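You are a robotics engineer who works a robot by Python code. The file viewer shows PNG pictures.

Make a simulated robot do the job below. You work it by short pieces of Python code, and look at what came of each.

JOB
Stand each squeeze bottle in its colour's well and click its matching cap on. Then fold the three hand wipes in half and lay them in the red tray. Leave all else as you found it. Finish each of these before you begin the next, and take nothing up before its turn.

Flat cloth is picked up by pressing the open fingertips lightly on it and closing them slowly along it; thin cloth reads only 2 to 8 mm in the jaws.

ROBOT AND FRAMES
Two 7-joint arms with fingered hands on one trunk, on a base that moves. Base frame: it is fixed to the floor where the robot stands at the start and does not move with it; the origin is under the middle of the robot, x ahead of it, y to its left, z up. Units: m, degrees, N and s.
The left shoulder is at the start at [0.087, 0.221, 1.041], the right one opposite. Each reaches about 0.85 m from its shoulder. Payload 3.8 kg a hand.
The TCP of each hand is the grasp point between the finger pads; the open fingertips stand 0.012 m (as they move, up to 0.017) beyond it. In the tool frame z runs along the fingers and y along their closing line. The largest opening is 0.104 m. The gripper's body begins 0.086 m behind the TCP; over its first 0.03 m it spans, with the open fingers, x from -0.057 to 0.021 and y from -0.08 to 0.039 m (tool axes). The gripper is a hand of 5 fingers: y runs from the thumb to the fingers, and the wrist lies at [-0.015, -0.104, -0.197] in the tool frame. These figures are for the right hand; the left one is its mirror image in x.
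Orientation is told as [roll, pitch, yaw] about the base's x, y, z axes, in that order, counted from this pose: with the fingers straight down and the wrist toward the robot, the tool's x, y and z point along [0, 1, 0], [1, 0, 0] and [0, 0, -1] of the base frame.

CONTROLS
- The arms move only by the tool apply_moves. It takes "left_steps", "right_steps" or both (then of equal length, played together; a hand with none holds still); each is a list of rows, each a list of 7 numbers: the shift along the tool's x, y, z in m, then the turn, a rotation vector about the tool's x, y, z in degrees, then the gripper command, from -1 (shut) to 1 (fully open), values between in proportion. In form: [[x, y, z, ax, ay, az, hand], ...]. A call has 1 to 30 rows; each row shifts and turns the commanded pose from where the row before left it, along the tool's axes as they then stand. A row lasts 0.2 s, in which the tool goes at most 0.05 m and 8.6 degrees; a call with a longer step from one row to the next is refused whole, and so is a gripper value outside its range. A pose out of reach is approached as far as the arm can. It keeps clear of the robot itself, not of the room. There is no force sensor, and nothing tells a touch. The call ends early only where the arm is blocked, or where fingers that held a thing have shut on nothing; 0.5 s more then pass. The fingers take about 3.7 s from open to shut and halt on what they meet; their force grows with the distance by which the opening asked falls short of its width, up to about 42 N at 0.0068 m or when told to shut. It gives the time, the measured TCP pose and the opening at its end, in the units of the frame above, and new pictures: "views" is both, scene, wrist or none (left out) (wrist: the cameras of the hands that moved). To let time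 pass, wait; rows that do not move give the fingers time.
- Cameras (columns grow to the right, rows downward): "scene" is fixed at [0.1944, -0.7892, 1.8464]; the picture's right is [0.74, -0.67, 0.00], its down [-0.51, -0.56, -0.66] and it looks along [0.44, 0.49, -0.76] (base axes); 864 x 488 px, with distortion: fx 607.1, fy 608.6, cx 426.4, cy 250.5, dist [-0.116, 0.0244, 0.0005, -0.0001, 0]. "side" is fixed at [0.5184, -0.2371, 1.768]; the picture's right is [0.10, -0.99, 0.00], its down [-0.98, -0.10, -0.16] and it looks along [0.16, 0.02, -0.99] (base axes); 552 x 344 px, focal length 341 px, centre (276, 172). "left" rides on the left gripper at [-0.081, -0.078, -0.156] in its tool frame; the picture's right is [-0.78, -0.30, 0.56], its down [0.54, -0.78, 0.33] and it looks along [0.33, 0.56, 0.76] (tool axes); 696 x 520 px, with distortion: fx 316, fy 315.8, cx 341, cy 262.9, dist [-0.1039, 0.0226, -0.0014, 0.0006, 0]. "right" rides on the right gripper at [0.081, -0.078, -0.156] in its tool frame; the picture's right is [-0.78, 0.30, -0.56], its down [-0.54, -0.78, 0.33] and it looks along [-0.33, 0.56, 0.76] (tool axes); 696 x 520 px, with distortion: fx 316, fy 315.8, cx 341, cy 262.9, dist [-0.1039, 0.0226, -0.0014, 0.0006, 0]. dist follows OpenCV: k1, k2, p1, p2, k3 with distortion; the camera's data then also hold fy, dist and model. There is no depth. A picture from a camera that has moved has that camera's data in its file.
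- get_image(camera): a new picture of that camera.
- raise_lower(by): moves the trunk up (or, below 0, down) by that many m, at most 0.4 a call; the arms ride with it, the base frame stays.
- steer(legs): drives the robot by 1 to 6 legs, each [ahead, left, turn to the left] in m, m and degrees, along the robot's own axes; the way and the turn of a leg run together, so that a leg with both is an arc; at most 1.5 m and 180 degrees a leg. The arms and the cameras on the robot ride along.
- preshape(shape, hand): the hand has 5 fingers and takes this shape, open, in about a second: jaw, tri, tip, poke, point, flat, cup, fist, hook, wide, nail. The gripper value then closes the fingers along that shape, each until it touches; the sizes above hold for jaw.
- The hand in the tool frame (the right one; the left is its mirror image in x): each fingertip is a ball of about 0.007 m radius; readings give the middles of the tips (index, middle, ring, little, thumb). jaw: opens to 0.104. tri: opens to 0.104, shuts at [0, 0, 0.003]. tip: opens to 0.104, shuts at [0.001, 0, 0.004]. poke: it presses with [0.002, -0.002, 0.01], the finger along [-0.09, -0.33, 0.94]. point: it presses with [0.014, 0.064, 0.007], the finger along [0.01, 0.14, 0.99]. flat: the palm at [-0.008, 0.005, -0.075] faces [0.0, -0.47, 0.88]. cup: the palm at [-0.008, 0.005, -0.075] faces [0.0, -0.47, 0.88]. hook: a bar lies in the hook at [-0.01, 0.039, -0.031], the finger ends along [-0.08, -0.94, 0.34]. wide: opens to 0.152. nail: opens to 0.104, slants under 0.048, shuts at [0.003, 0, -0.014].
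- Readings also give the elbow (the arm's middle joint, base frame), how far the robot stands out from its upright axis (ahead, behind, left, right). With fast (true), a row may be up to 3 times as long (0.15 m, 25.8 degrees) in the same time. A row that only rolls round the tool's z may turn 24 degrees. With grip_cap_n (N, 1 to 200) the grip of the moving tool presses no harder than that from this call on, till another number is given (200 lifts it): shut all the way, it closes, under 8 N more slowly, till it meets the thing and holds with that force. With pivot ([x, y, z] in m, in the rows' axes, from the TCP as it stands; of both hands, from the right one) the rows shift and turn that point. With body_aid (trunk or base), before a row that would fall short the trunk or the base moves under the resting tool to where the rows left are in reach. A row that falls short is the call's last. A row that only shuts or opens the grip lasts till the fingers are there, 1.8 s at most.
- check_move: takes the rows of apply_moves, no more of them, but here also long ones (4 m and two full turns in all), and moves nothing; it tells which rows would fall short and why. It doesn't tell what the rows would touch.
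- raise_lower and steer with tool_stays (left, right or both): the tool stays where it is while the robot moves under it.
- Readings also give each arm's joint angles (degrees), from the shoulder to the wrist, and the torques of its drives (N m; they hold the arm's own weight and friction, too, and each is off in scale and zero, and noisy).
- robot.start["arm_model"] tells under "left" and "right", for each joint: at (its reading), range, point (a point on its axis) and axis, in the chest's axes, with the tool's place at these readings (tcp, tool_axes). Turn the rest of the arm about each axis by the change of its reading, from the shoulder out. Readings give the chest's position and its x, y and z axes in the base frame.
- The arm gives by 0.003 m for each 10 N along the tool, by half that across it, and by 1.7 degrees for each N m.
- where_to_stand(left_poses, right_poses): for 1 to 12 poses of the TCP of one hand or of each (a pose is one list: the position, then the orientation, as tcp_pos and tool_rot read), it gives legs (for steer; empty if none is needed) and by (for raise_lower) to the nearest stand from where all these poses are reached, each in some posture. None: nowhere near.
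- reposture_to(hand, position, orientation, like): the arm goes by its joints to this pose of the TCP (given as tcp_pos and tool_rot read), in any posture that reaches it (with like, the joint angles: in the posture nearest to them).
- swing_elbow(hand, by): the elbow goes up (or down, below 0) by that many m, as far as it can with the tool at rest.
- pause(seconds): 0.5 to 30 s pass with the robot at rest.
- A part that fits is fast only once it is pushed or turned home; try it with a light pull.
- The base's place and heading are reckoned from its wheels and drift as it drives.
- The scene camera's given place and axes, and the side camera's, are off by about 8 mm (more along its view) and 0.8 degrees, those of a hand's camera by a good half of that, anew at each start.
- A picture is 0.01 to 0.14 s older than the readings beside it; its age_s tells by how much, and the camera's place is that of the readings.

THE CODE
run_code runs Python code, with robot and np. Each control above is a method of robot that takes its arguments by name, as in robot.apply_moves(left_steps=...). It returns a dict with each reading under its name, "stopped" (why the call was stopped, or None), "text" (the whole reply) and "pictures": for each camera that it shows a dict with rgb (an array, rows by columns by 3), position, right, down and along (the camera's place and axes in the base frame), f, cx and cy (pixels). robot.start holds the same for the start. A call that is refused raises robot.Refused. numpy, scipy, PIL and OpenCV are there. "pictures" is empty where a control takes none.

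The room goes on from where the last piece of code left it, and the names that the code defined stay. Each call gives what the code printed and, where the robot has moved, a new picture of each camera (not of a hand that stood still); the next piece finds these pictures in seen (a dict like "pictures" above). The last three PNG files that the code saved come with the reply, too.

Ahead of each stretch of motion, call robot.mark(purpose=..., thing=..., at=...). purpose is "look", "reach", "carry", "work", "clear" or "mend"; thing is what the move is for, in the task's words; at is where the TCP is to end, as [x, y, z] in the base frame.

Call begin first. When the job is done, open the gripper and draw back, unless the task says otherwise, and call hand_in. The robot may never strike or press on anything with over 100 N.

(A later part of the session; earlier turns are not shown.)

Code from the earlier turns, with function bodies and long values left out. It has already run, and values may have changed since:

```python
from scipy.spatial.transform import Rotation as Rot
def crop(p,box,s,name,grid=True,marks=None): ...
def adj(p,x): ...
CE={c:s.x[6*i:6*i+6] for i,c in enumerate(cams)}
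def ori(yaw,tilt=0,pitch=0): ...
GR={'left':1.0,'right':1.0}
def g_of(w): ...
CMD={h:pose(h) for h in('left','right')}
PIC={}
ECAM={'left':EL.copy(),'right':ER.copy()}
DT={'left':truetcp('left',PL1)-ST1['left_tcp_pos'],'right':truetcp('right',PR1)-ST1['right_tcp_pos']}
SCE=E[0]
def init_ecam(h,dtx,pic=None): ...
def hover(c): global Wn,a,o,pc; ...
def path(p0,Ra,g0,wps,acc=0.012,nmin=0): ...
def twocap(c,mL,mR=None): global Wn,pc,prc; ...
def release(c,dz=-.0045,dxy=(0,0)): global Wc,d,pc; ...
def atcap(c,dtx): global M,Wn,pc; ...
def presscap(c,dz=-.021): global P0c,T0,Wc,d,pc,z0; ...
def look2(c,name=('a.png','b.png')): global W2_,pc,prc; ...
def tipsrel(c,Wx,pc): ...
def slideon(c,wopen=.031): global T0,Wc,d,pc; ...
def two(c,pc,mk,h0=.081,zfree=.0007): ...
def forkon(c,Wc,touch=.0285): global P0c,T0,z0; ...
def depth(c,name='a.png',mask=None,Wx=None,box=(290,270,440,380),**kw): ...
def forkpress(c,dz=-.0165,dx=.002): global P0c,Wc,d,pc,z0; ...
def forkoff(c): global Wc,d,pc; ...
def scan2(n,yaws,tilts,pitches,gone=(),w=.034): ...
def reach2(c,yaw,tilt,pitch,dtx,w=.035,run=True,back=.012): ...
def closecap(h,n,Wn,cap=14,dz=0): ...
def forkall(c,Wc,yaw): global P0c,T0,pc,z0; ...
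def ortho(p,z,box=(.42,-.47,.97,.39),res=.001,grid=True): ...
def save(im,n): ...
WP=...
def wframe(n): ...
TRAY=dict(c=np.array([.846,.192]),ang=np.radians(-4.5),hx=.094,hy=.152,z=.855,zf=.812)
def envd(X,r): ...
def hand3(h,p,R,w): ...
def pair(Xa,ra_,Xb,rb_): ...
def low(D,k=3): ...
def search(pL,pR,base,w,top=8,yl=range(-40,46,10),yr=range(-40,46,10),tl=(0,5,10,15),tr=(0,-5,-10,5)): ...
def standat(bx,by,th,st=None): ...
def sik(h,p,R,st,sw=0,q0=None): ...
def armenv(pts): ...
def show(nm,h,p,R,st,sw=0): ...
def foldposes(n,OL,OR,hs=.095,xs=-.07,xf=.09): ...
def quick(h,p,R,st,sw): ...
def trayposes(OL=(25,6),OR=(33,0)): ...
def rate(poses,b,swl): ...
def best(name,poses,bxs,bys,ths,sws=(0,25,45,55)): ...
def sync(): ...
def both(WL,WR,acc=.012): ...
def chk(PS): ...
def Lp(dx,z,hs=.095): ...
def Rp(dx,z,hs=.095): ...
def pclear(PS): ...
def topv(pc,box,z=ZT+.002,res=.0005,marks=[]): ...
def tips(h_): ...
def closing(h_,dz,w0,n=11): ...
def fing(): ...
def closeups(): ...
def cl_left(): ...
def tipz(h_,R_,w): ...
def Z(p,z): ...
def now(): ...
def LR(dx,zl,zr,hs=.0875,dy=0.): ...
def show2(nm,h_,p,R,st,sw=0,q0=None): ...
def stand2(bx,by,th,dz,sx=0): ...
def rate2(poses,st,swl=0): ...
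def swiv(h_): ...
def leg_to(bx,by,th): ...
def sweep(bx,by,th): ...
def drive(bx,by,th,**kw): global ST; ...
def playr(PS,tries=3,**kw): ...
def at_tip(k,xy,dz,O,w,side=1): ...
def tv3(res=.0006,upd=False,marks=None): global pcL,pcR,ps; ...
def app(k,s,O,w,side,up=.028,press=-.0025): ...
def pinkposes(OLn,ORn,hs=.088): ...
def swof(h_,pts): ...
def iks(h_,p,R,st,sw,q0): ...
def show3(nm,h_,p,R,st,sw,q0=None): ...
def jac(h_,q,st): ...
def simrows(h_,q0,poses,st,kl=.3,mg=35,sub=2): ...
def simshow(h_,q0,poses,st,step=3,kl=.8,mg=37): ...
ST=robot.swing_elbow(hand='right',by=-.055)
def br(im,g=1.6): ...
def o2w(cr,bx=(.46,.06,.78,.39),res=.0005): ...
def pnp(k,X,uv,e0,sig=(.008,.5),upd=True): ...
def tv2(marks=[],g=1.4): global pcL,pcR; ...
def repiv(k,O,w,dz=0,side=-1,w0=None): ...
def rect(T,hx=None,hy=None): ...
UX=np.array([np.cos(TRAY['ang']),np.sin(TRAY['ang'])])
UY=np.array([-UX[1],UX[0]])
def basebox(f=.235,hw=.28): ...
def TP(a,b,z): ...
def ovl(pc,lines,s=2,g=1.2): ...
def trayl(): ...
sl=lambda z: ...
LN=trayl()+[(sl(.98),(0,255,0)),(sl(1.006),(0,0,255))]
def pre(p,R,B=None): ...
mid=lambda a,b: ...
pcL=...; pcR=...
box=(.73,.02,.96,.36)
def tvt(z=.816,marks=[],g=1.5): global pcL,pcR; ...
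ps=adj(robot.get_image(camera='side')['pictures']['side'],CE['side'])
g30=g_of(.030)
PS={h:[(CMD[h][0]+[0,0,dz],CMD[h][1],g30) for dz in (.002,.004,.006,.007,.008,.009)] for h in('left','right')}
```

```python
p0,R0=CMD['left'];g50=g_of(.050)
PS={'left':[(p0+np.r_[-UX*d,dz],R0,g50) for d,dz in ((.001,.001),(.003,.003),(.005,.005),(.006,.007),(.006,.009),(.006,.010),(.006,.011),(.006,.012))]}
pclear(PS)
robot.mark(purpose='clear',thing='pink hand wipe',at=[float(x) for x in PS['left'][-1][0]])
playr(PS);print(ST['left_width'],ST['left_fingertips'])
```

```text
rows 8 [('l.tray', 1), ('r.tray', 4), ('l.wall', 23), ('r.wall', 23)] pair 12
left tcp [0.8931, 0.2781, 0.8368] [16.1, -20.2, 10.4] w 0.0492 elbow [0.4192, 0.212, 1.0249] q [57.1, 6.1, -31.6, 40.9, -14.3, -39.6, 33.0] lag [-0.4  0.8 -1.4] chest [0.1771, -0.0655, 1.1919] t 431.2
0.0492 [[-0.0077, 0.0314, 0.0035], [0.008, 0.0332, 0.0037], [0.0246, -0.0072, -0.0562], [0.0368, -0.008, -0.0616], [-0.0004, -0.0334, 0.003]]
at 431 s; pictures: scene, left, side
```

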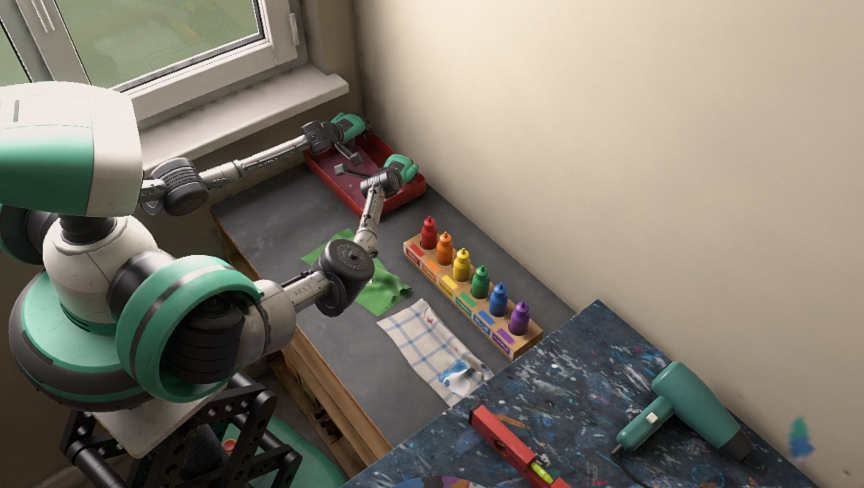

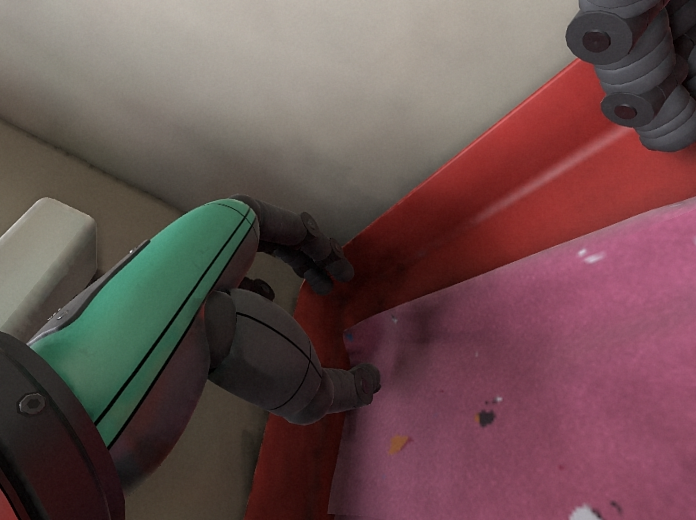

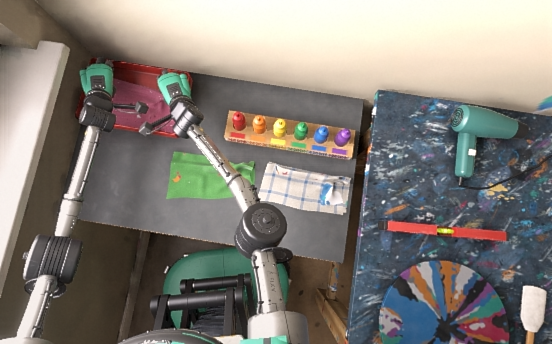

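```python
ZC={'left':.8061,'right':.8115}
OLh=ori(16,14,-11);ORh=ori(28,5,-11);wh=.036
tl=TP(-.022,.070,0)[:2];tr=TP(-.025,-.100,0)[:2]
pl=at_tip('left',tl,.005+.028,OLh,wh,-1);pr=at_tip('right',tr,.005+.026,ORh,wh,-1)
WL=[(CMD['left'][0]+[-.012,0,.012],None,None,.015,.015),(pl,OLh,g_of(wh),.02,0)]
WR=[(CMD['right'][0]+[-.008,0,.020],None,None,.015,.015),(pr,ORh,g_of(wh),.02,0)]
PS=both(WL,WR);m=pclear(PS)
simshow('left',np.array(ST['left_joint angles']),PS['left'],ST,3);print(pl,pr)
```

```text
rows 9 [('r.bottles', -5), ('r.tray', 8), ('l.tray', 14), ('l.sill', 25)] pair -3
    0 [0.89 0.28 0.84] [ 54   9 -32  48 -12 -42  32] sw -59 err 0 elbow [0.41 0.23 1.02] [('sill', 36)]
    3 [0.87 0.28 0.85] [ 51  10 -36  55 -22 -51  42] sw -56 err 0 elbow [0.39 0.23 1.  ] [('sill', 35)]
    6 [0.86 0.28 0.85] [ 52   8 -42  53 -35 -60  53] sw -53 err 0 elbow [0.4  0.22 1.  ] [('sill', 47)]
    8 [0.85 0.28 0.85] [ 53   7 -45  51 -38 -64  57] sw -51 err 0 elbow [0.4  0.21 1.  ] [('sill', 52)]
[0.851  0.2799 0.8537] [0.8413 0.1024 0.8576]
at 431 s; pictures: none, as the robot has not moved
```

```python
for (a,b) in zip(PS['left'],PS['right']):
    HL=hand3('left',a[0]+DT['left'],a[1],(a[2]+1)*.052);HR=hand3('right',b[0]+DT['right'],b[1],(b[2]+1)*.052)
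    print(a[0].round(3),b[0].round(3),np.degrees(Rot.from_matrix(CMD['right'][1].T@b[1]).as_rotvec()).round(0),low(envd(*HR),2),round(pair(*HL,*HR)*1000))
```

```text
[0.889 0.277 0.843] [0.893 0.093 0.835] [-0.  0. -0.] [('tray', 8), ('wall', 26)] 11
[0.881 0.277 0.849] [0.887 0.094 0.845] [-0.  1. -0.] [('tray', 16), ('wall', 31)] 12
[0.876 0.278 0.851] [0.881 0.095 0.85 ] [-1.  3. -1.] [('tray', 17), ('wall', 38)] 13
[0.871 0.278 0.851] [0.873 0.096 0.851] [-2.  6. -3.] [('tray', 16), ('bottles', 32)] 9
[0.866 0.279 0.852] [0.866 0.098 0.853] [-3.  9. -4.] [('tray', 15), ('bottles', 22)] 7
[0.862 0.279 0.852] [0.858 0.099 0.854] [-5. 13. -6.] [('bottles', 13), ('tray', 14)] 5
[0.857 0.279 0.853] [0.851 0.101 0.856] [-6. 16. -8.] [('bottles', 5), ('tray', 13)] 4
[0.853 0.28  0.853] [0.844 0.102 0.857] [-7. 19. -9.] [('bottles', -2), ('tray', 12)] -1
[0.851 0.28  0.854] [0.841 0.102 0.858] [ -7.  20. -10.] [('bottles', -5), ('tray', 12)] -3
at 431 s; pictures: none, as the robot has not moved
```

```python
R0=np.array([[0,1,0],[1,0,0],[0,0,-1.]]).T
print(np.degrees(Rot.from_matrix(CMD['right'][1].T@ori(28,6,-21)).as_rotvec()).round(2),np.degrees(Rot.from_matrix(CMD['left'][1].T@ori(16,15,-21)).as_rotvec()).round(2))
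import types
used=set()
for n_,f_ in list(globals().items()):
    if isinstance(f_,types.FunctionType) and f_.__globals__ is globals():
        import dis
        def gl(co):
            s_={i.argval for i in dis.get_instructions(co) if i.opname=='LOAD_GLOBAL'}
            for k_ in co.co_consts:
                if isinstance(k_,types.CodeType): s_|=gl(k_)
            return s_
        used|={x for x in gl(f_.__code__) if x in globals() and not callable(globals()[x]) and not isinstance(globals()[x],types.ModuleType)}
print(sorted(used))
OLh=ori(16,14,-11);ORh=ori(28,5,-11)
pl=at_tip('left',tl,.005+.028,OLh,wh,-1);pr=at_tip('right',tr,.005+.026,ORh,wh,-1)
WL=[(CMD['left'][0]+[-.012,0,.012],None,None,.015,.015),(pl,OLh,g_of(wh),.02,0)]
WR=[(CMD['right'][0]+[-.008,0,.020],None,None,.015,.015),(pr,ORh,g_of(wh),.02,0)]
PS=both(WL,WR);m=pclear(PS)
simshow('left',np.array(ST['left_joint angles']),PS['left'],ST,3);print(pl,pr)
```

```text
[-0. -0. -0.] [ 0.  0. -0.]
['ALL', 'AM', 'BT', 'CE', 'CMD', 'DT', 'ECAM', 'GR', 'HELD', 'HUE', 'LOG', 'Lf', 'Lu', 'M', 'MK', 'NA', 'NAME', 'P0', 'P0c', 'PIC', 'PLACED', 'PT', 'QS', 'R0', 'RM', 'S', 'SAT', 'ST', 'T0', 'TIC', 'TQ', 'TRAY', 'UX', 'UY', 'W', 'W2_', 'WELL', 'WP', 'Wc', 'Wn', 'ZC', 'ZF', 'ZT', 'a_', 'box', 'bx', 'by', 'c', 'h', 'm0', 'mk', 'o', 'pc', 'pcL', 'pcR', 'prc', 'ps', 'q0', 'robot', 'u', 'v', 'z0', 'zg', 'zp']
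rows 5 [('r.tray', 9), ('l.tray', 14), ('l.sill', 22), ('r.wall', 26)] pair 8
    0 [0.89 0.28 0.84] [ 54   9 -32  48 -11 -43  32] sw -59 err 0 elbow [0.41 0.23 1.01] [('sill', 36)]
    3 [0.86 0.28 0.85] [ 54  12 -32  55  -2 -55  26] sw -58 err 0 elbow [0.4  0.24 1.01] [('sill', 22)]
    4 [0.85 0.28 0.85] [ 54  12 -32  56  -1 -56  26] sw -57 err 0 elbow [0.4  0.24 1.01] [('sill', 21)]
[0.8547 0.2792 0.8466] [0.8454 0.1029 0.8502]
at 431 s; pictures: none, as the robot has not moved
```

```python
robot.mark(purpose='reach',thing='pink hand wipe',at=[float(x) for x in pl])
playr(PS);print(swiv('left'),ST['left_width'],ST['right_width'])
tvt(marks=[rect(TRAY)]+[tips(h)[2] for h in('left','right')])
```

```text
left tcp [0.8542, 0.28, 0.8457] [14.5, -10.8, 13.2] w 0.034 elbow [0.4041, 0.2281, 1.0108] q [53.6, 9.5, -29.1, 54.0, -4.5, -55.8, 24.2] lag [-0.5  0.8 -0.9] chest [0.1781, -0.0649, 1.1918] t 433.3
right tcp [0.8454, 0.1031, 0.8502] [5.3, -11.2, 27.0] w 0.0366 elbow [0.5259, -0.243, 1.0571] q [67.3, 7.4, -69.0, 53.7, 35.0, -41.6, 38.7] lag [0.  0.2 0. ] chest [0.1781, -0.0649, 1.1918] t 433.3
(-61.4, [('sill', 32), ('lwall', 87)]) 0.034 0.0366
at 433 s; pictures: scene, right, left, side, t1.png
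```

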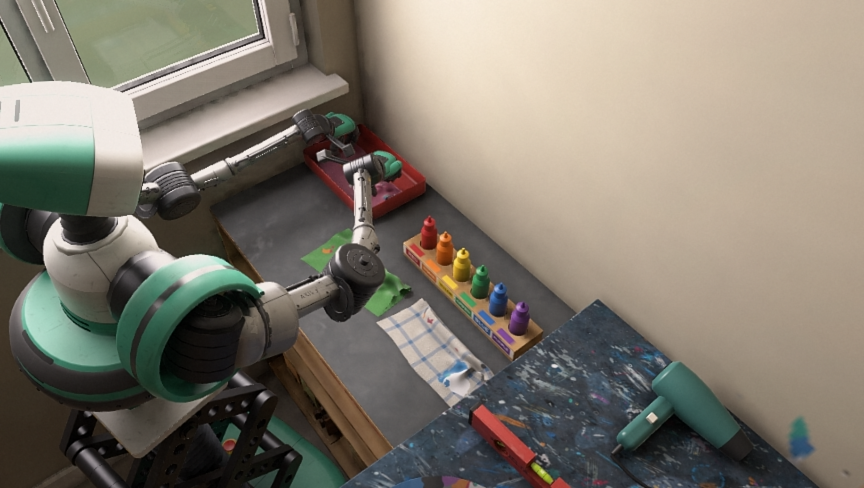

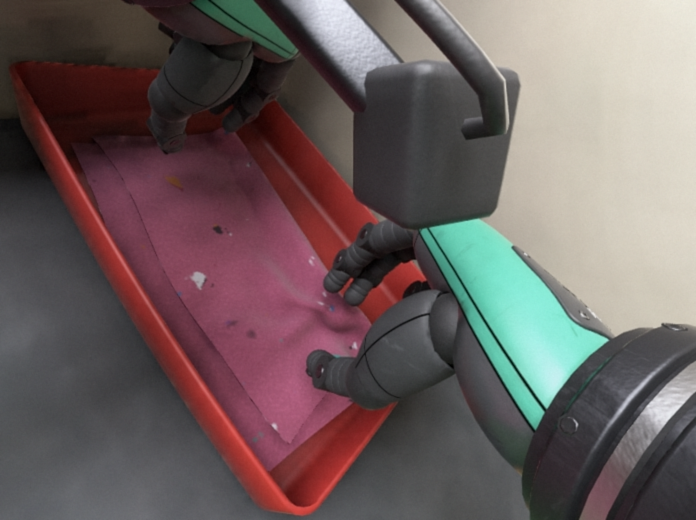

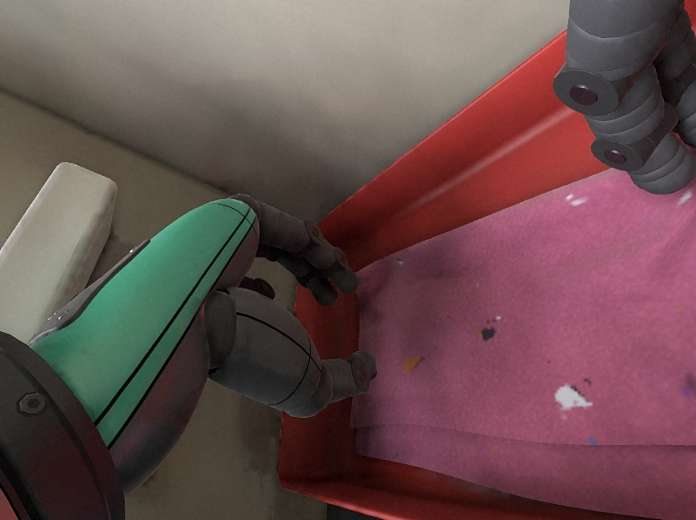

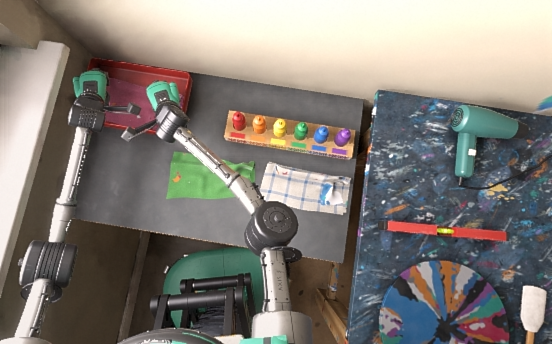

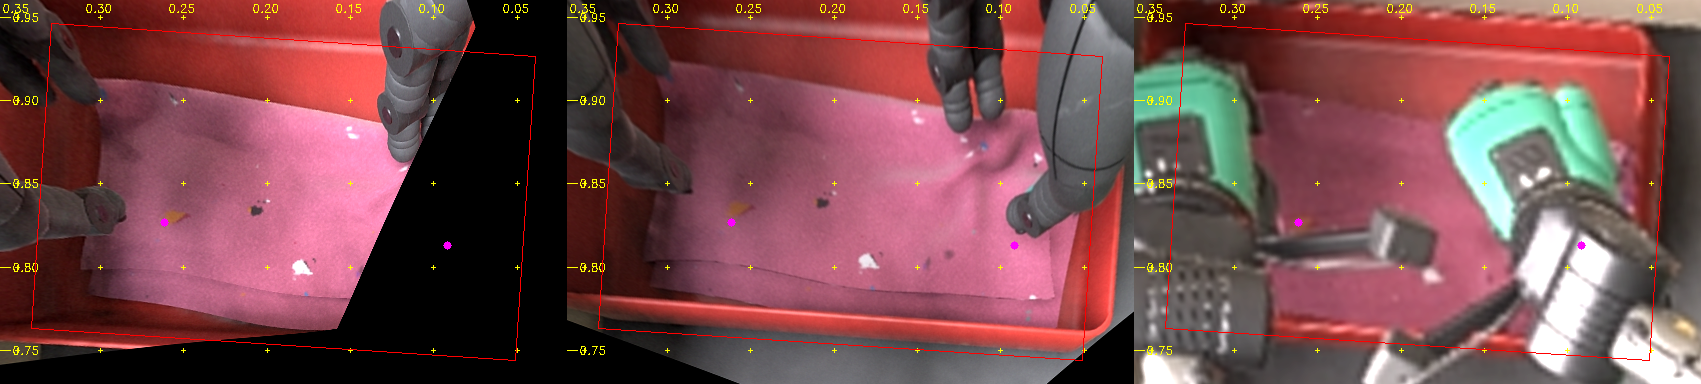

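```python
pl=at_tip('left',tl,.005-.002,OLh,wh,-1)+[0,0,.0005];pr=at_tip('right',tr,.005-.002,ORh,wh,-1)+[0,0,-.001]
PS=both([(pl,None,None,.01,0)],[(pr,None,None,.01,0)]);m=pclear(PS)
print(ST['left_fingertips'][4],ST['right_fingertips'][4],ST['left_joint torques'],ST['right_joint torques'])
robot.mark(purpose='reach',thing='pink hand wipe',at=[float(x) for x in pl])
playr(PS)
print(ST['left_fingertips'][4],ST['right_fingertips'][4],ST['left_joint torques'],ST['right_joint torques'])
closeups()
```

```text
rows 4 [('r.tray', 15), ('l.sill', 28), ('l.tray', 39), ('l.lwall', 59)] pair 8
[0.0002, -0.0262, 0.0037] [0.0002, -0.0258, 0.0034] [19.49, -0.54, 3.32, 6.77, -0.42, 0.7, -0.12] [17.99, -1.77, 5.42, 3.74, -0.23, 0.83, -0.01]
left tcp [0.8537, 0.2786, 0.8185] [14.2, -10.7, 13.2] w 0.0344 elbow [0.4049, 0.222, 1.0098] q [53.4, 8.3, -29.5, 48.9, -5.8, -51.3, 25.8] lag [-1.  -0.6  1.4] chest [0.1762, -0.0658, 1.1917] t 434.6
right tcp [0.8452, 0.103, 0.8263] [5.2, -10.8, 27.1] w 0.0366 elbow [0.5229, -0.2339, 1.0539] q [67.0, 5.4, -71.4, 48.7, 36.1, -37.8, 38.4] lag [-0.2  0.1  5.1] chest [0.1762, -0.0658, 1.1917] t 434.6
[0.0002, -0.0262, 0.0037] [0.0005, -0.025, 0.0015] [18.21, -0.96, 2.79, 6.03, -0.24, 0.43, -0.1] [13.01, -1.71, 2.62, 1.89, 0.02, 0.02, -0.17]
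at 435 s; pictures: scene, right, left, side, c1.png
```

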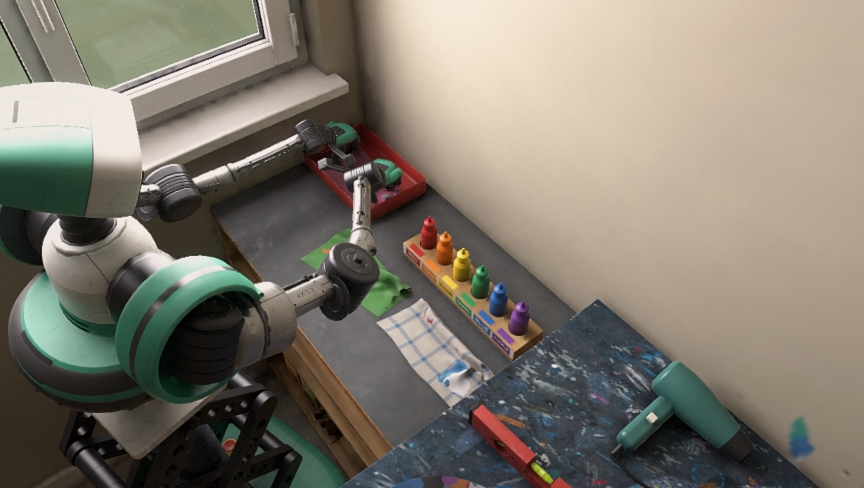

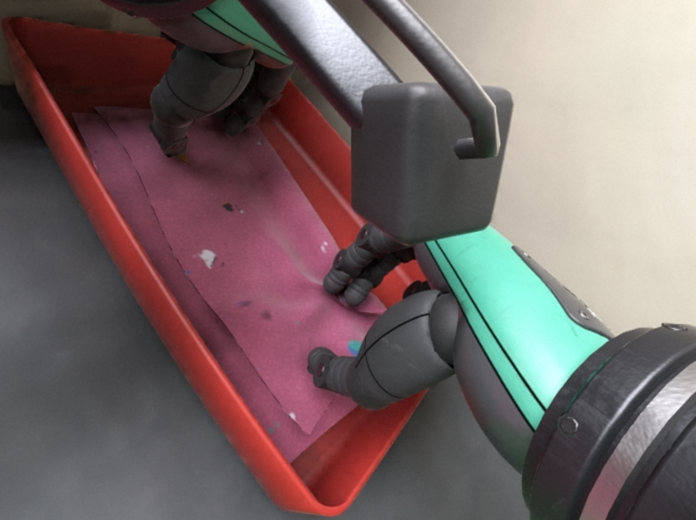

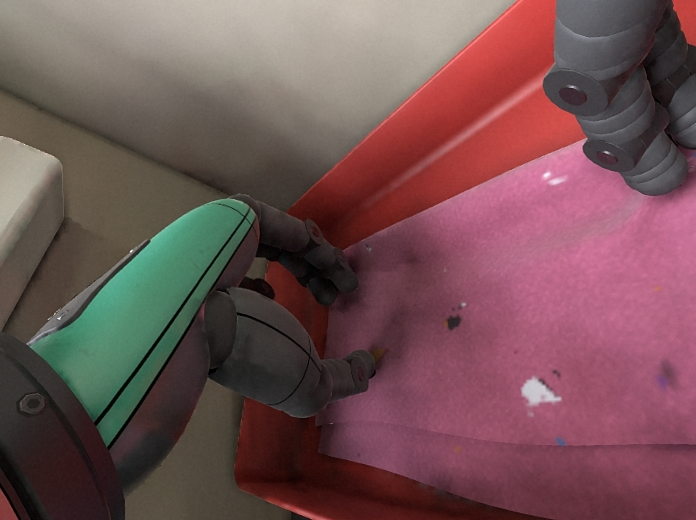

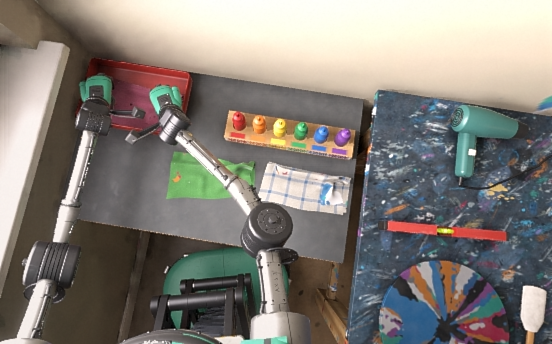

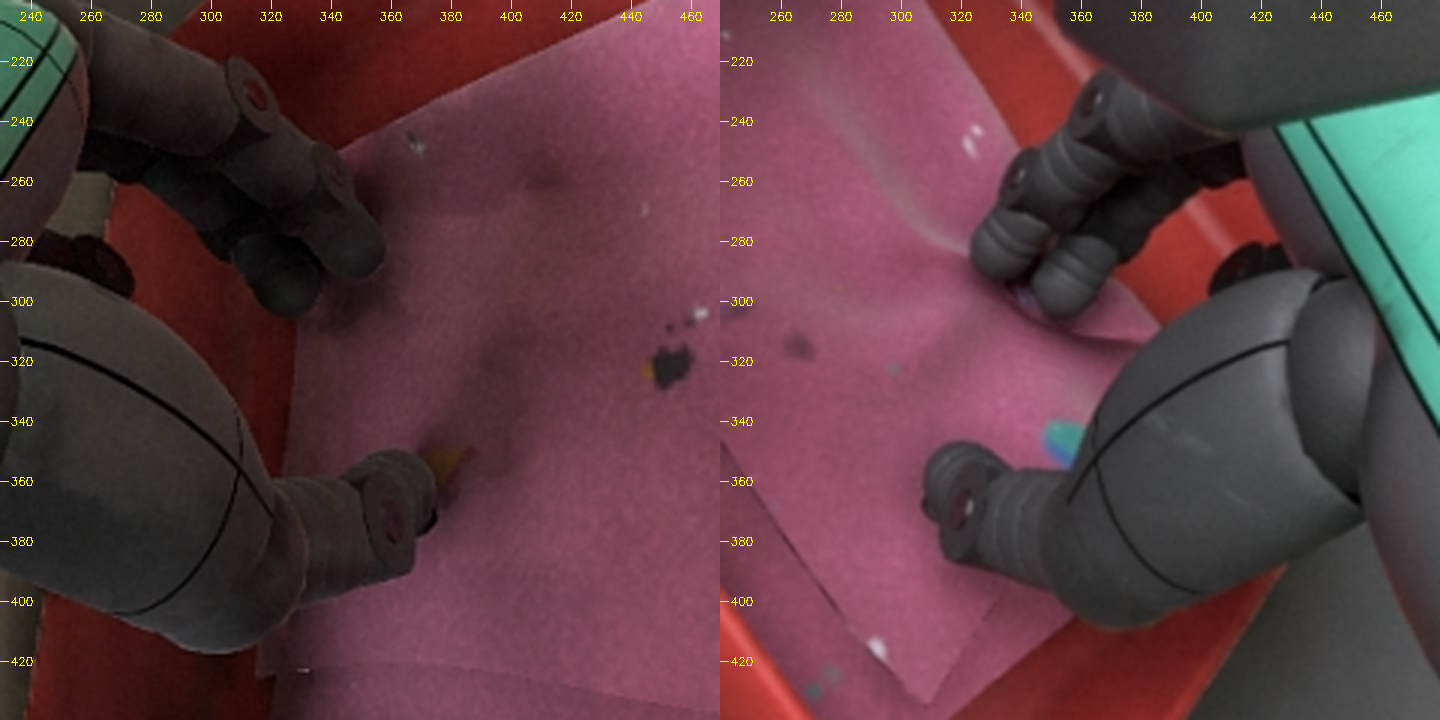

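```python
PS=both([(CMD['left'][0]+[0,0,-.0035],None,None,.004,0)],[(CMD['right'][0]+[0,0,.001],None,None,.004,0)])
playr(PS)
print(ST['left_fingertips'][4],ST['right_fingertips'][4],ST['left_joint torques'],ST['right_joint torques'])
```

```text
left tcp [0.8543, 0.278, 0.8187] [14.1, -10.7, 13.2] w 0.0337 elbow [0.406, 0.2213, 1.011] q [53.7, 8.1, -29.5, 48.5, -5.8, -51.1, 25.8] lag [-0.4 -1.2  5.1] chest [0.176, -0.0662, 1.1916] t 435.2
right tcp [0.8452, 0.1028, 0.8267] [5.2, -10.9, 27.1] w 0.0363 elbow [0.5229, -0.233, 1.0539] q [67.1, 5.4, -71.4, 48.6, 36.0, -37.9, 38.4] lag [-0.2 -0.1  4.5] chest [0.176, -0.0662, 1.1916] t 435.2
[0.0013, -0.0254, 0.0032] [0.0003, -0.0245, 0.0026] [15.15, -0.73, 2.22, 4.4, -0.02, 0.07, -0.17] [13.24, -1.72, 2.95, 2.55, 0.01, 0.26, -0.07]
at 435 s; pictures: scene, side
```

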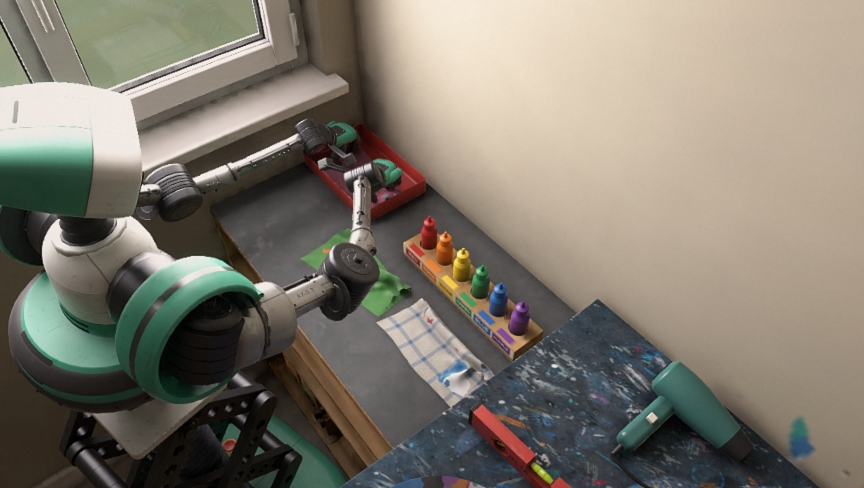

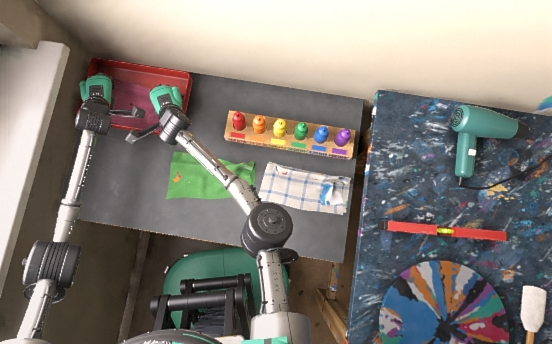

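```python
pl=CMD['left'][0]+np.r_[-UX*.018-UY*.002,.001];pr=CMD['right'][0]+np.r_[-UX*.018-UY*.004,.0003]
PS=both([(pl,None,None,.005,0)],[(pr,None,None,.005,0)]);m=pclear(PS)
robot.mark(purpose='work',thing='pink hand wipe',at=[float(x) for x in pl])
playr(PS)
print(ST['left_fingertips'][4],ST['right_fingertips'][4])
tvt(marks=[rect(TRAY)]+[tips(h)[2] for h in('left','right')])
```

```text
rows 4 [('r.tray', 13), ('l.tray', 21), ('l.sill', 50), ('l.lwall', 59)] pair 7
left tcp [0.8376, 0.2779, 0.8187] [14.1, -10.9, 13.2] w 0.0352 elbow [0.388, 0.2311, 0.9939] q [49.1, 10.6, -29.0, 57.1, -5.7, -54.4, 25.8] lag [ 1.  -0.5  4.1] chest [0.1767, -0.0657, 1.1916] t 436.5
right tcp [0.8272, 0.1014, 0.8262] [5.3, -10.9, 27.1] w 0.037 elbow [0.5211, -0.252, 1.0458] q [65.1, 8.8, -71.4, 56.7, 32.1, -40.8, 43.1] lag [0.1 1.3 3.7] chest [0.1767, -0.0657, 1.1916] t 436.5
[-0.0003, -0.025, 0.0037] [0.0008, -0.026, 0.0034]
at 437 s; pictures: scene, right, left, side, t1.png
```

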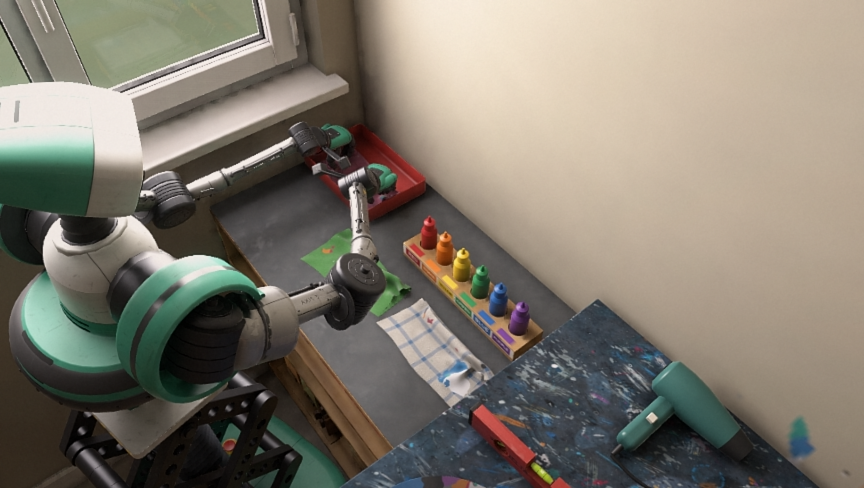

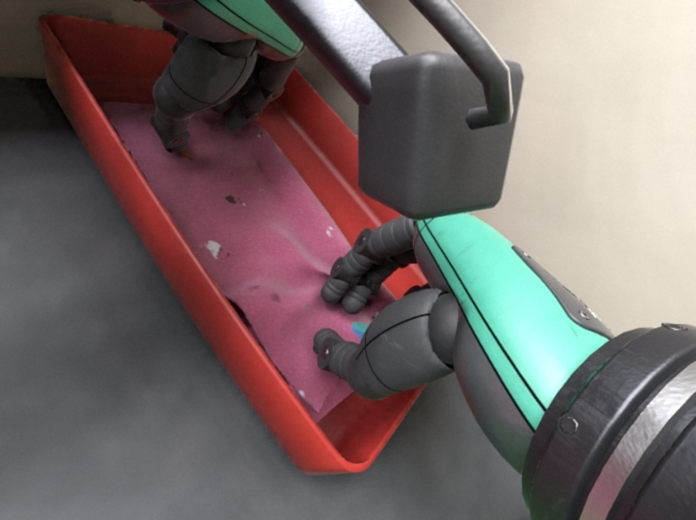

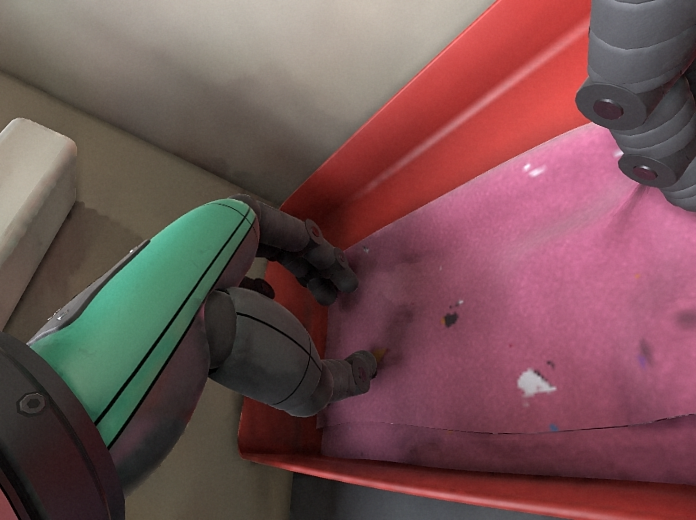

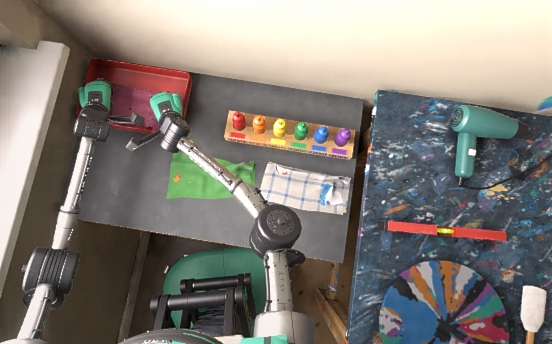

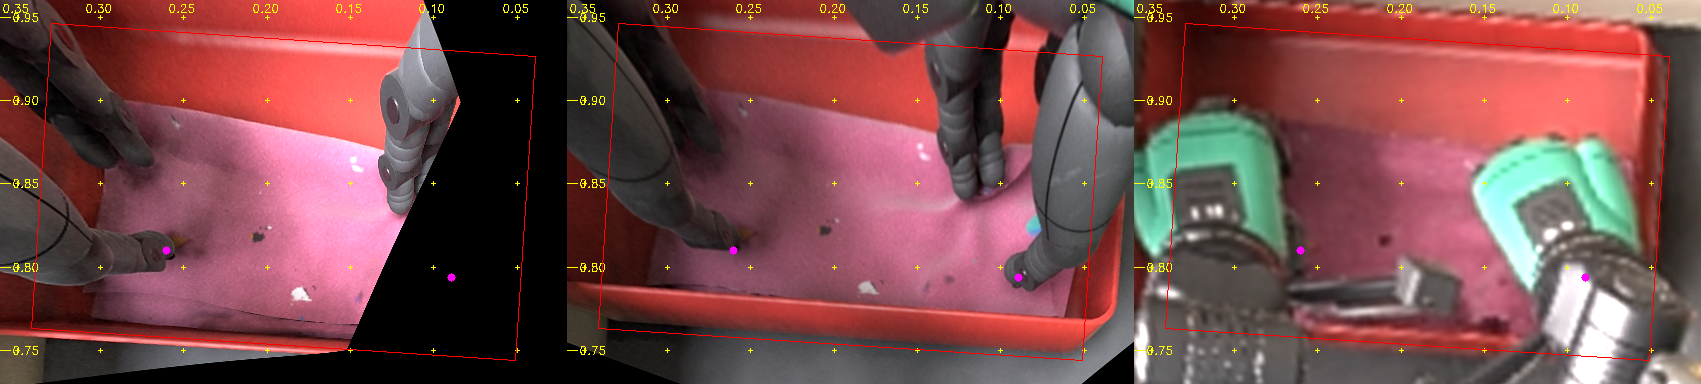

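```python
pl=CMD['left'][0]+np.r_[UX*.018+UY*.002,-.0003];pr=CMD['right'][0]+np.r_[UX*.022+UY*.004,0]
PS=both([(pl,None,None,.006,0)],[(pr,None,None,.006,0)]);m=pclear(PS)
robot.mark(purpose='mend',thing='pink hand wipe',at=[float(x) for x in pl])
playr(PS)
tvt(marks=[rect(TRAY)]+[tips(h)[2] for h in('left','right')])
```

```text
rows 4 [('r.tray', 14), ('l.tray', 25), ('l.sill', 49), ('l.lwall', 59)] pair 6
left tcp [0.8537, 0.2782, 0.819] [14.2, -10.4, 13.3] w 0.0355 elbow [0.406, 0.221, 1.011] q [53.7, 8.0, -29.2, 48.6, -5.7, -51.6, 25.4] lag [-1.  -1.   4.7] chest [0.1759, -0.0658, 1.1916] t 438.4
right tcp [0.8475, 0.1022, 0.8253] [5.2, -10.9, 27.0] w 0.0207 elbow [0.522, -0.231, 1.0541] q [66.9, 4.9, -70.7, 47.4, 36.3, -37.4, 37.3] lag [-1.9 -0.4  2.8] chest [0.1759, -0.0658, 1.1916] t 438.4
at 439 s; pictures: scene, right, left, side, t1.png
```

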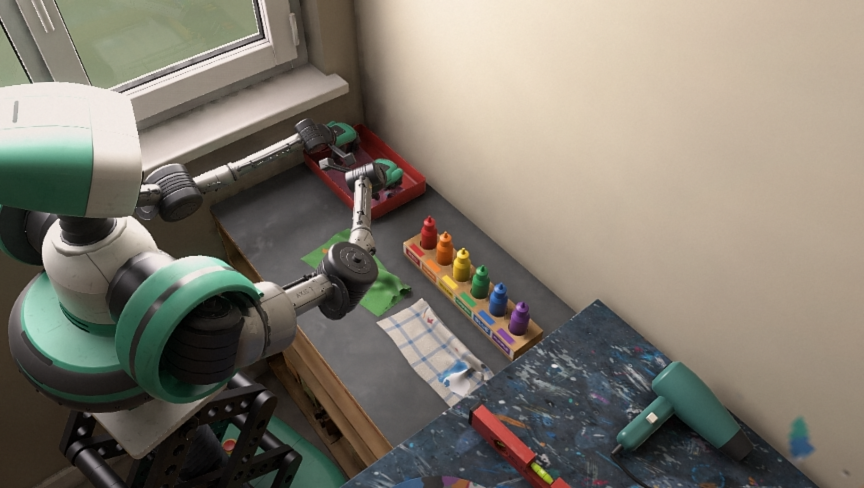

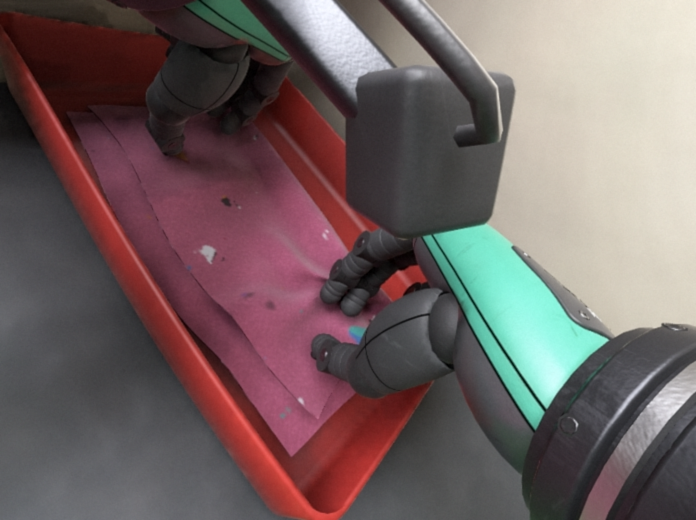

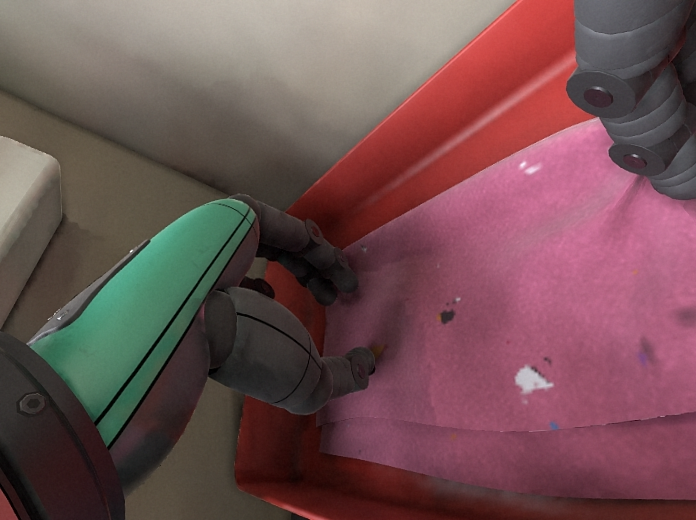

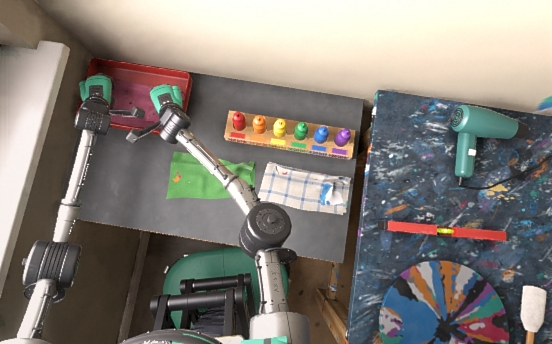

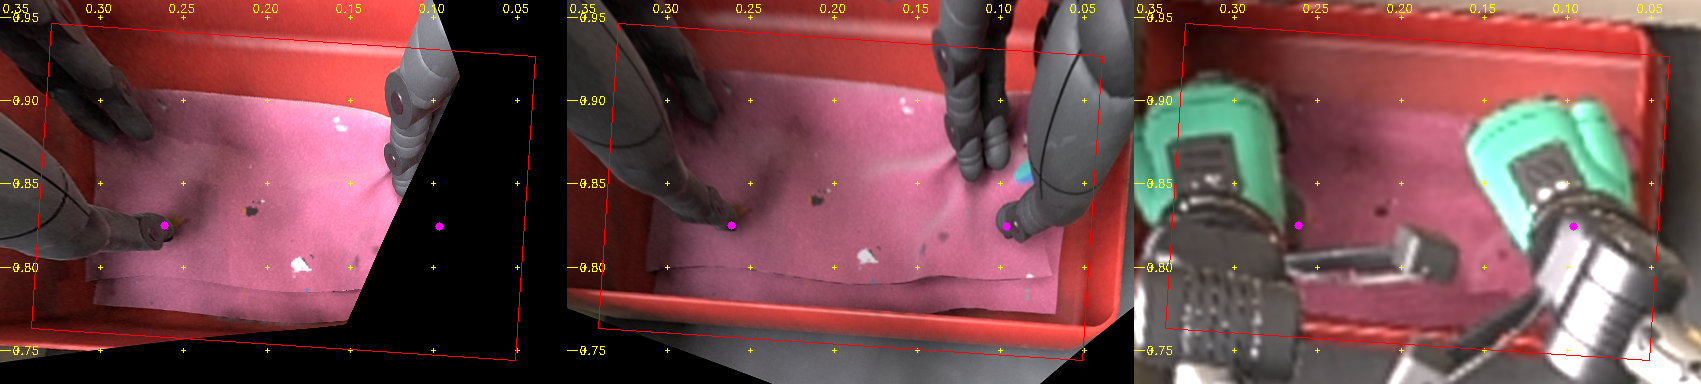

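```python
print(ST['right_fingertips'],ST['left_fingertips'],GR);now()
ps=adj(robot.get_image(camera='side')['pictures']['side'],CE['side']);pcs=adj(robot.get_image(camera='scene')['pictures']['scene'],SCE)
box=(.52,-.22,.76,.12)
save(np.hstack([br(topv(q_,box,res=.0005),1.1) for q_ in(ps,pcs)]),'t1.png')
closeups()
print(WP)
```

```text
[[0.0079, 0.0169, 0.0045], [-0.0072, 0.0171, 0.0031], [-0.0243, -0.0069, -0.0573], [-0.0369, -0.0077, -0.0641], [0.0014, -0.0164, 0.0037]] [[-0.0074, 0.024, 0.0045], [0.0088, 0.0242, 0.0043], [0.0247, -0.0074, -0.0552], [0.0368, -0.008, -0.0616], [0.0006, -0.0275, 0.0031]] {'left': -0.3076923076923077, 'right': -0.3076923076923077}
left [[-8.0, 24.0, 4.0], [9.0, 25.0, 4.0], [0.0, -24.0, 3.0]]
right [[9.0, 17.0, 5.0], [-8.0, 17.0, 3.0], [2.0, -16.0, 4.0]]
{'green': array([[ 0.7316,  0.0668],
       [ 0.7108, -0.178 ],
       [ 0.4636, -0.1564],
       [ 0.4844,  0.089 ]]), 'white': array([[ 0.713 , -0.2004],
       [ 0.6916, -0.4444],
       [ 0.4444, -0.422 ],
       [ 0.466 , -0.177 ]]), 'pink': array([[0.7468, 0.3356],
       [0.7284, 0.09  ],
       [0.4812, 0.1124],
       [0.502 , 0.358 ]])}
at 439 s; pictures: scene, side, t1.png, c1.png
```

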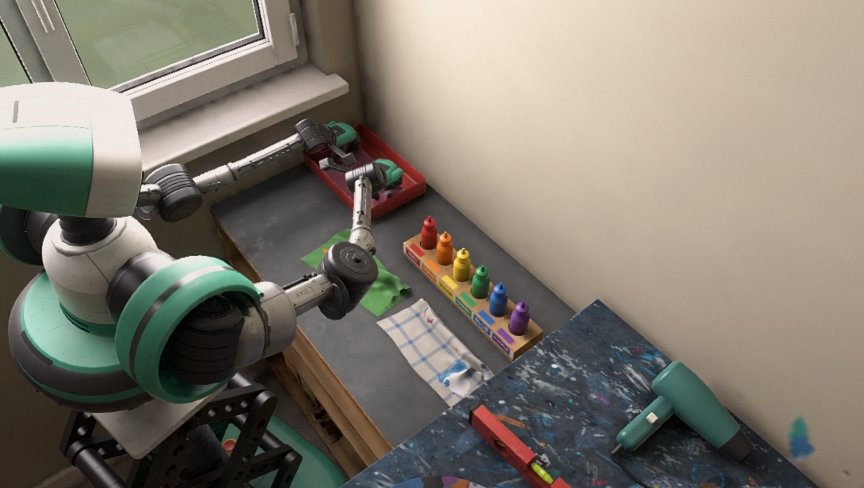

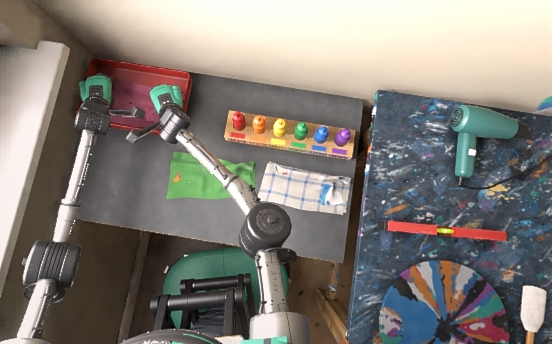

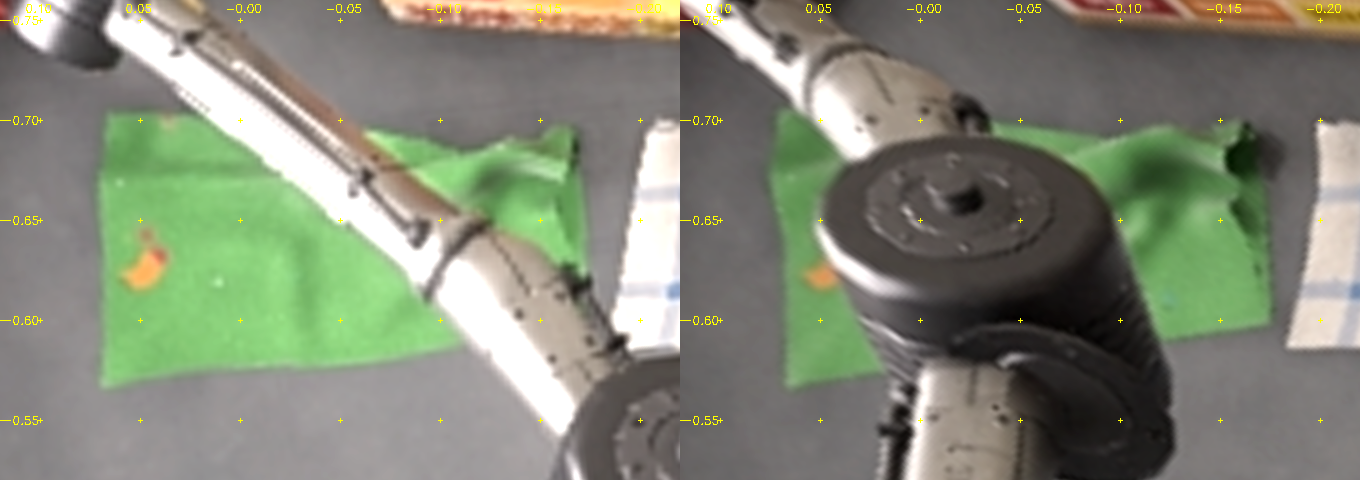

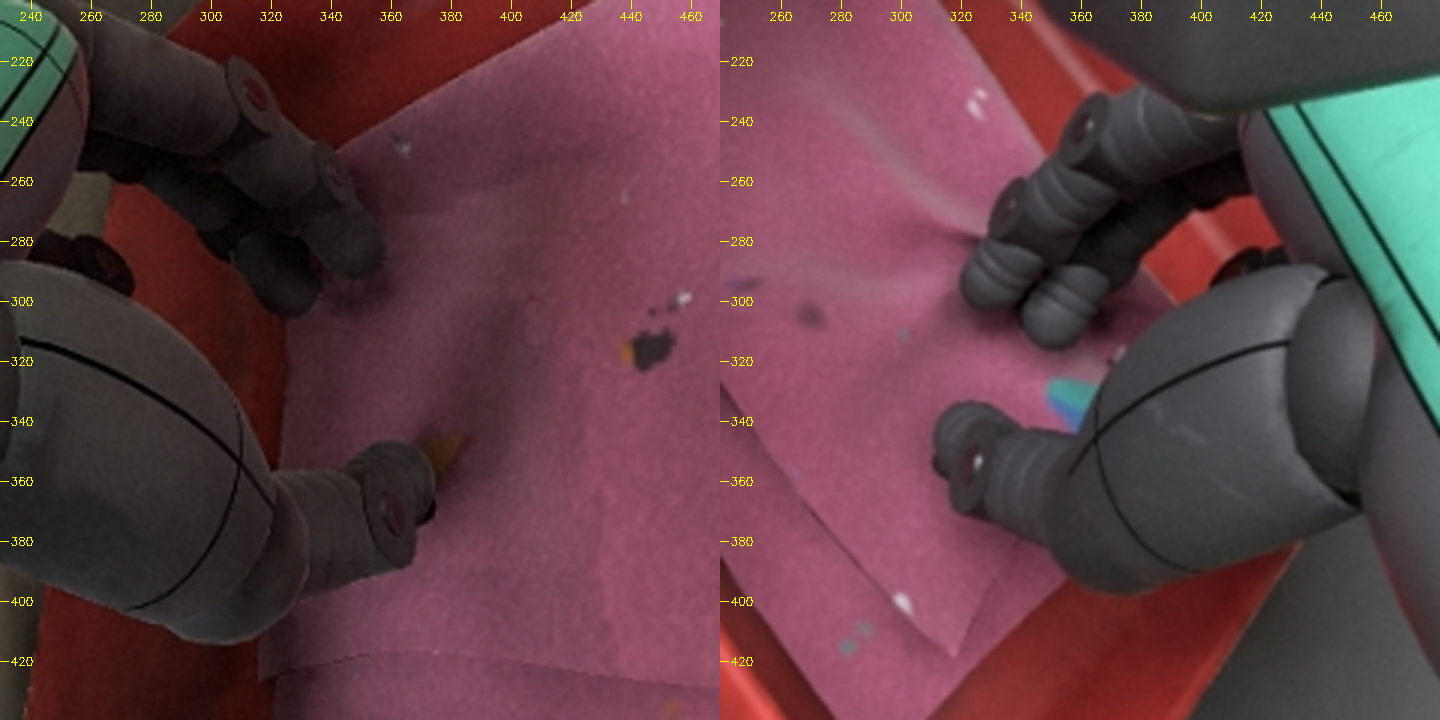

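```python
for L_,R_ in[((0,0),(20,5)),((-8,-6),(12,6)),((5,4),(24,5)),((10,6),(26,4)),((-15,0),(15,2)),((-5,-3),(18,5))]:
    print(L_,R_,round(1000*pair(*hand3('left',np.array([.690,.035,.82]),ori(*L_,0),.03),*hand3('right',np.array([.68,-.136,.82]),ori(*R_,0),.03))))
qL=np.array(ST['left_joint angles']);qR=np.array(ST['right_joint angles'])
OLg=ori(-5,-3,0);ORg=ori(18,5,0)
cl,cr=CMD['left'][0],CMD['right'][0]
WL=[(cl+[0,0,.058],None,g_of(.044),.02,.02),(np.array([.75,.22,.885]),ori(12,10,-8),None,.04,.04),(np.array([.69,.048,.85]),OLg,None,.04,0)]
WR=[(cr+[0,0,.058],None,g_of(.044),.02,.02),(np.array([.745,.035,.892]),ori(28,6,-8),None,.04,.04),(np.array([.685,-.135,.857]),ORg,None,.04,0)]
PS=both(WL,WR);pclear(PS)
simshow('left',qL,PS['left'],ST,2);simshow('right',qR,PS['right'],ST,3);
```

```text
(0, 0) (20, 5) 9
(-8, -6) (12, 6) 21
(5, 4) (24, 5) 6
(10, 6) (26, 4) 8
(-15, 0) (15, 2) 9
(-5, -3) (18, 5) 17
rows 14 [('l.sill', 9), ('l.tray', 14), ('r.tray', 19), ('r.bottles', 24)] pair 6
    0 [0.85 0.28 0.82] [ 53  10 -30  51  -4 -52  26] sw -61 err 0 elbow [0.4  0.23 1.01] [('sill', 33)]
    2 [0.85 0.28 0.86] [ 54  11 -30  57  -2 -57  24] sw -59 err 0 elbow [0.4  0.24 1.01] [('sill', 24)]
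    4 [0.83 0.26 0.88] [ 49  15 -30  70   1 -65  24] sw -58 err 0 elbow [0.38 0.25 1.  ] [('sill', 11)]
    6 [0.77 0.23 0.88] [ 39  19 -29  90   3 -75  25] sw -58 err 0 elbow [0.34 0.27 0.97] [('sill', 1)]
    8 [0.73 0.17 0.87] [ 34  18 -30  99   7 -79  25] sw -60 err 0 elbow [0.32 0.26 0.95] [('sill', 14)]
    10 [0.71 0.1  0.86] [ 32  15 -33 101  11 -79  24] sw -63 err 0 elbow [0.31 0.24 0.94] [('sill', 36)]
    12 [0.69 0.05 0.85] [ 31  13 -35 102  13 -79  24] sw -65 err 0 elbow [0.31 0.23 0.94] [('sill', 49)]
    13 [0.69 0.05 0.85] [ 31  13 -35 102  14 -79  24] sw -65 err 0 elbow [0.31 0.22 0.94] [('sill', 50)]
    0 [0.85 0.1  0.83] [ 68   5 -71  49  35 -39  39] sw -26 err 0 elbow [ 0.52 -0.23  1.06] [('bottles', 85)]
    3 [0.84 0.1  0.88] [ 71  10 -72  59  37 -46  41] sw -24 err 0 elbow [ 0.53 -0.25  1.07] [('bottles', 115)]
    6 [0.76 0.05 0.89] [ 66  27 -71  91  34 -58  52] sw -23 err 0 elbow [ 0.52 -0.34  1.06] [('level', 108)]
    9 [ 0.71 -0.05  0.87] [ 60  45 -70 109  35 -62  57] sw -18 err 0 elbow [ 0.49 -0.43  1.06] [('level', 51)]
    12 [ 0.69 -0.13  0.86] [ 56  58 -69 118  37 -61  59] sw -12 err 0 elbow [ 0.45 -0.48  1.08] [('level', 60)]
    13 [ 0.68 -0.14  0.86] [ 55  59 -69 119  38 -61  59] sw -12 err 0 elbow [ 0.44 -0.49  1.08] [('level', 63)]
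at 439 s; pictures: none, as the robot has not moved
```

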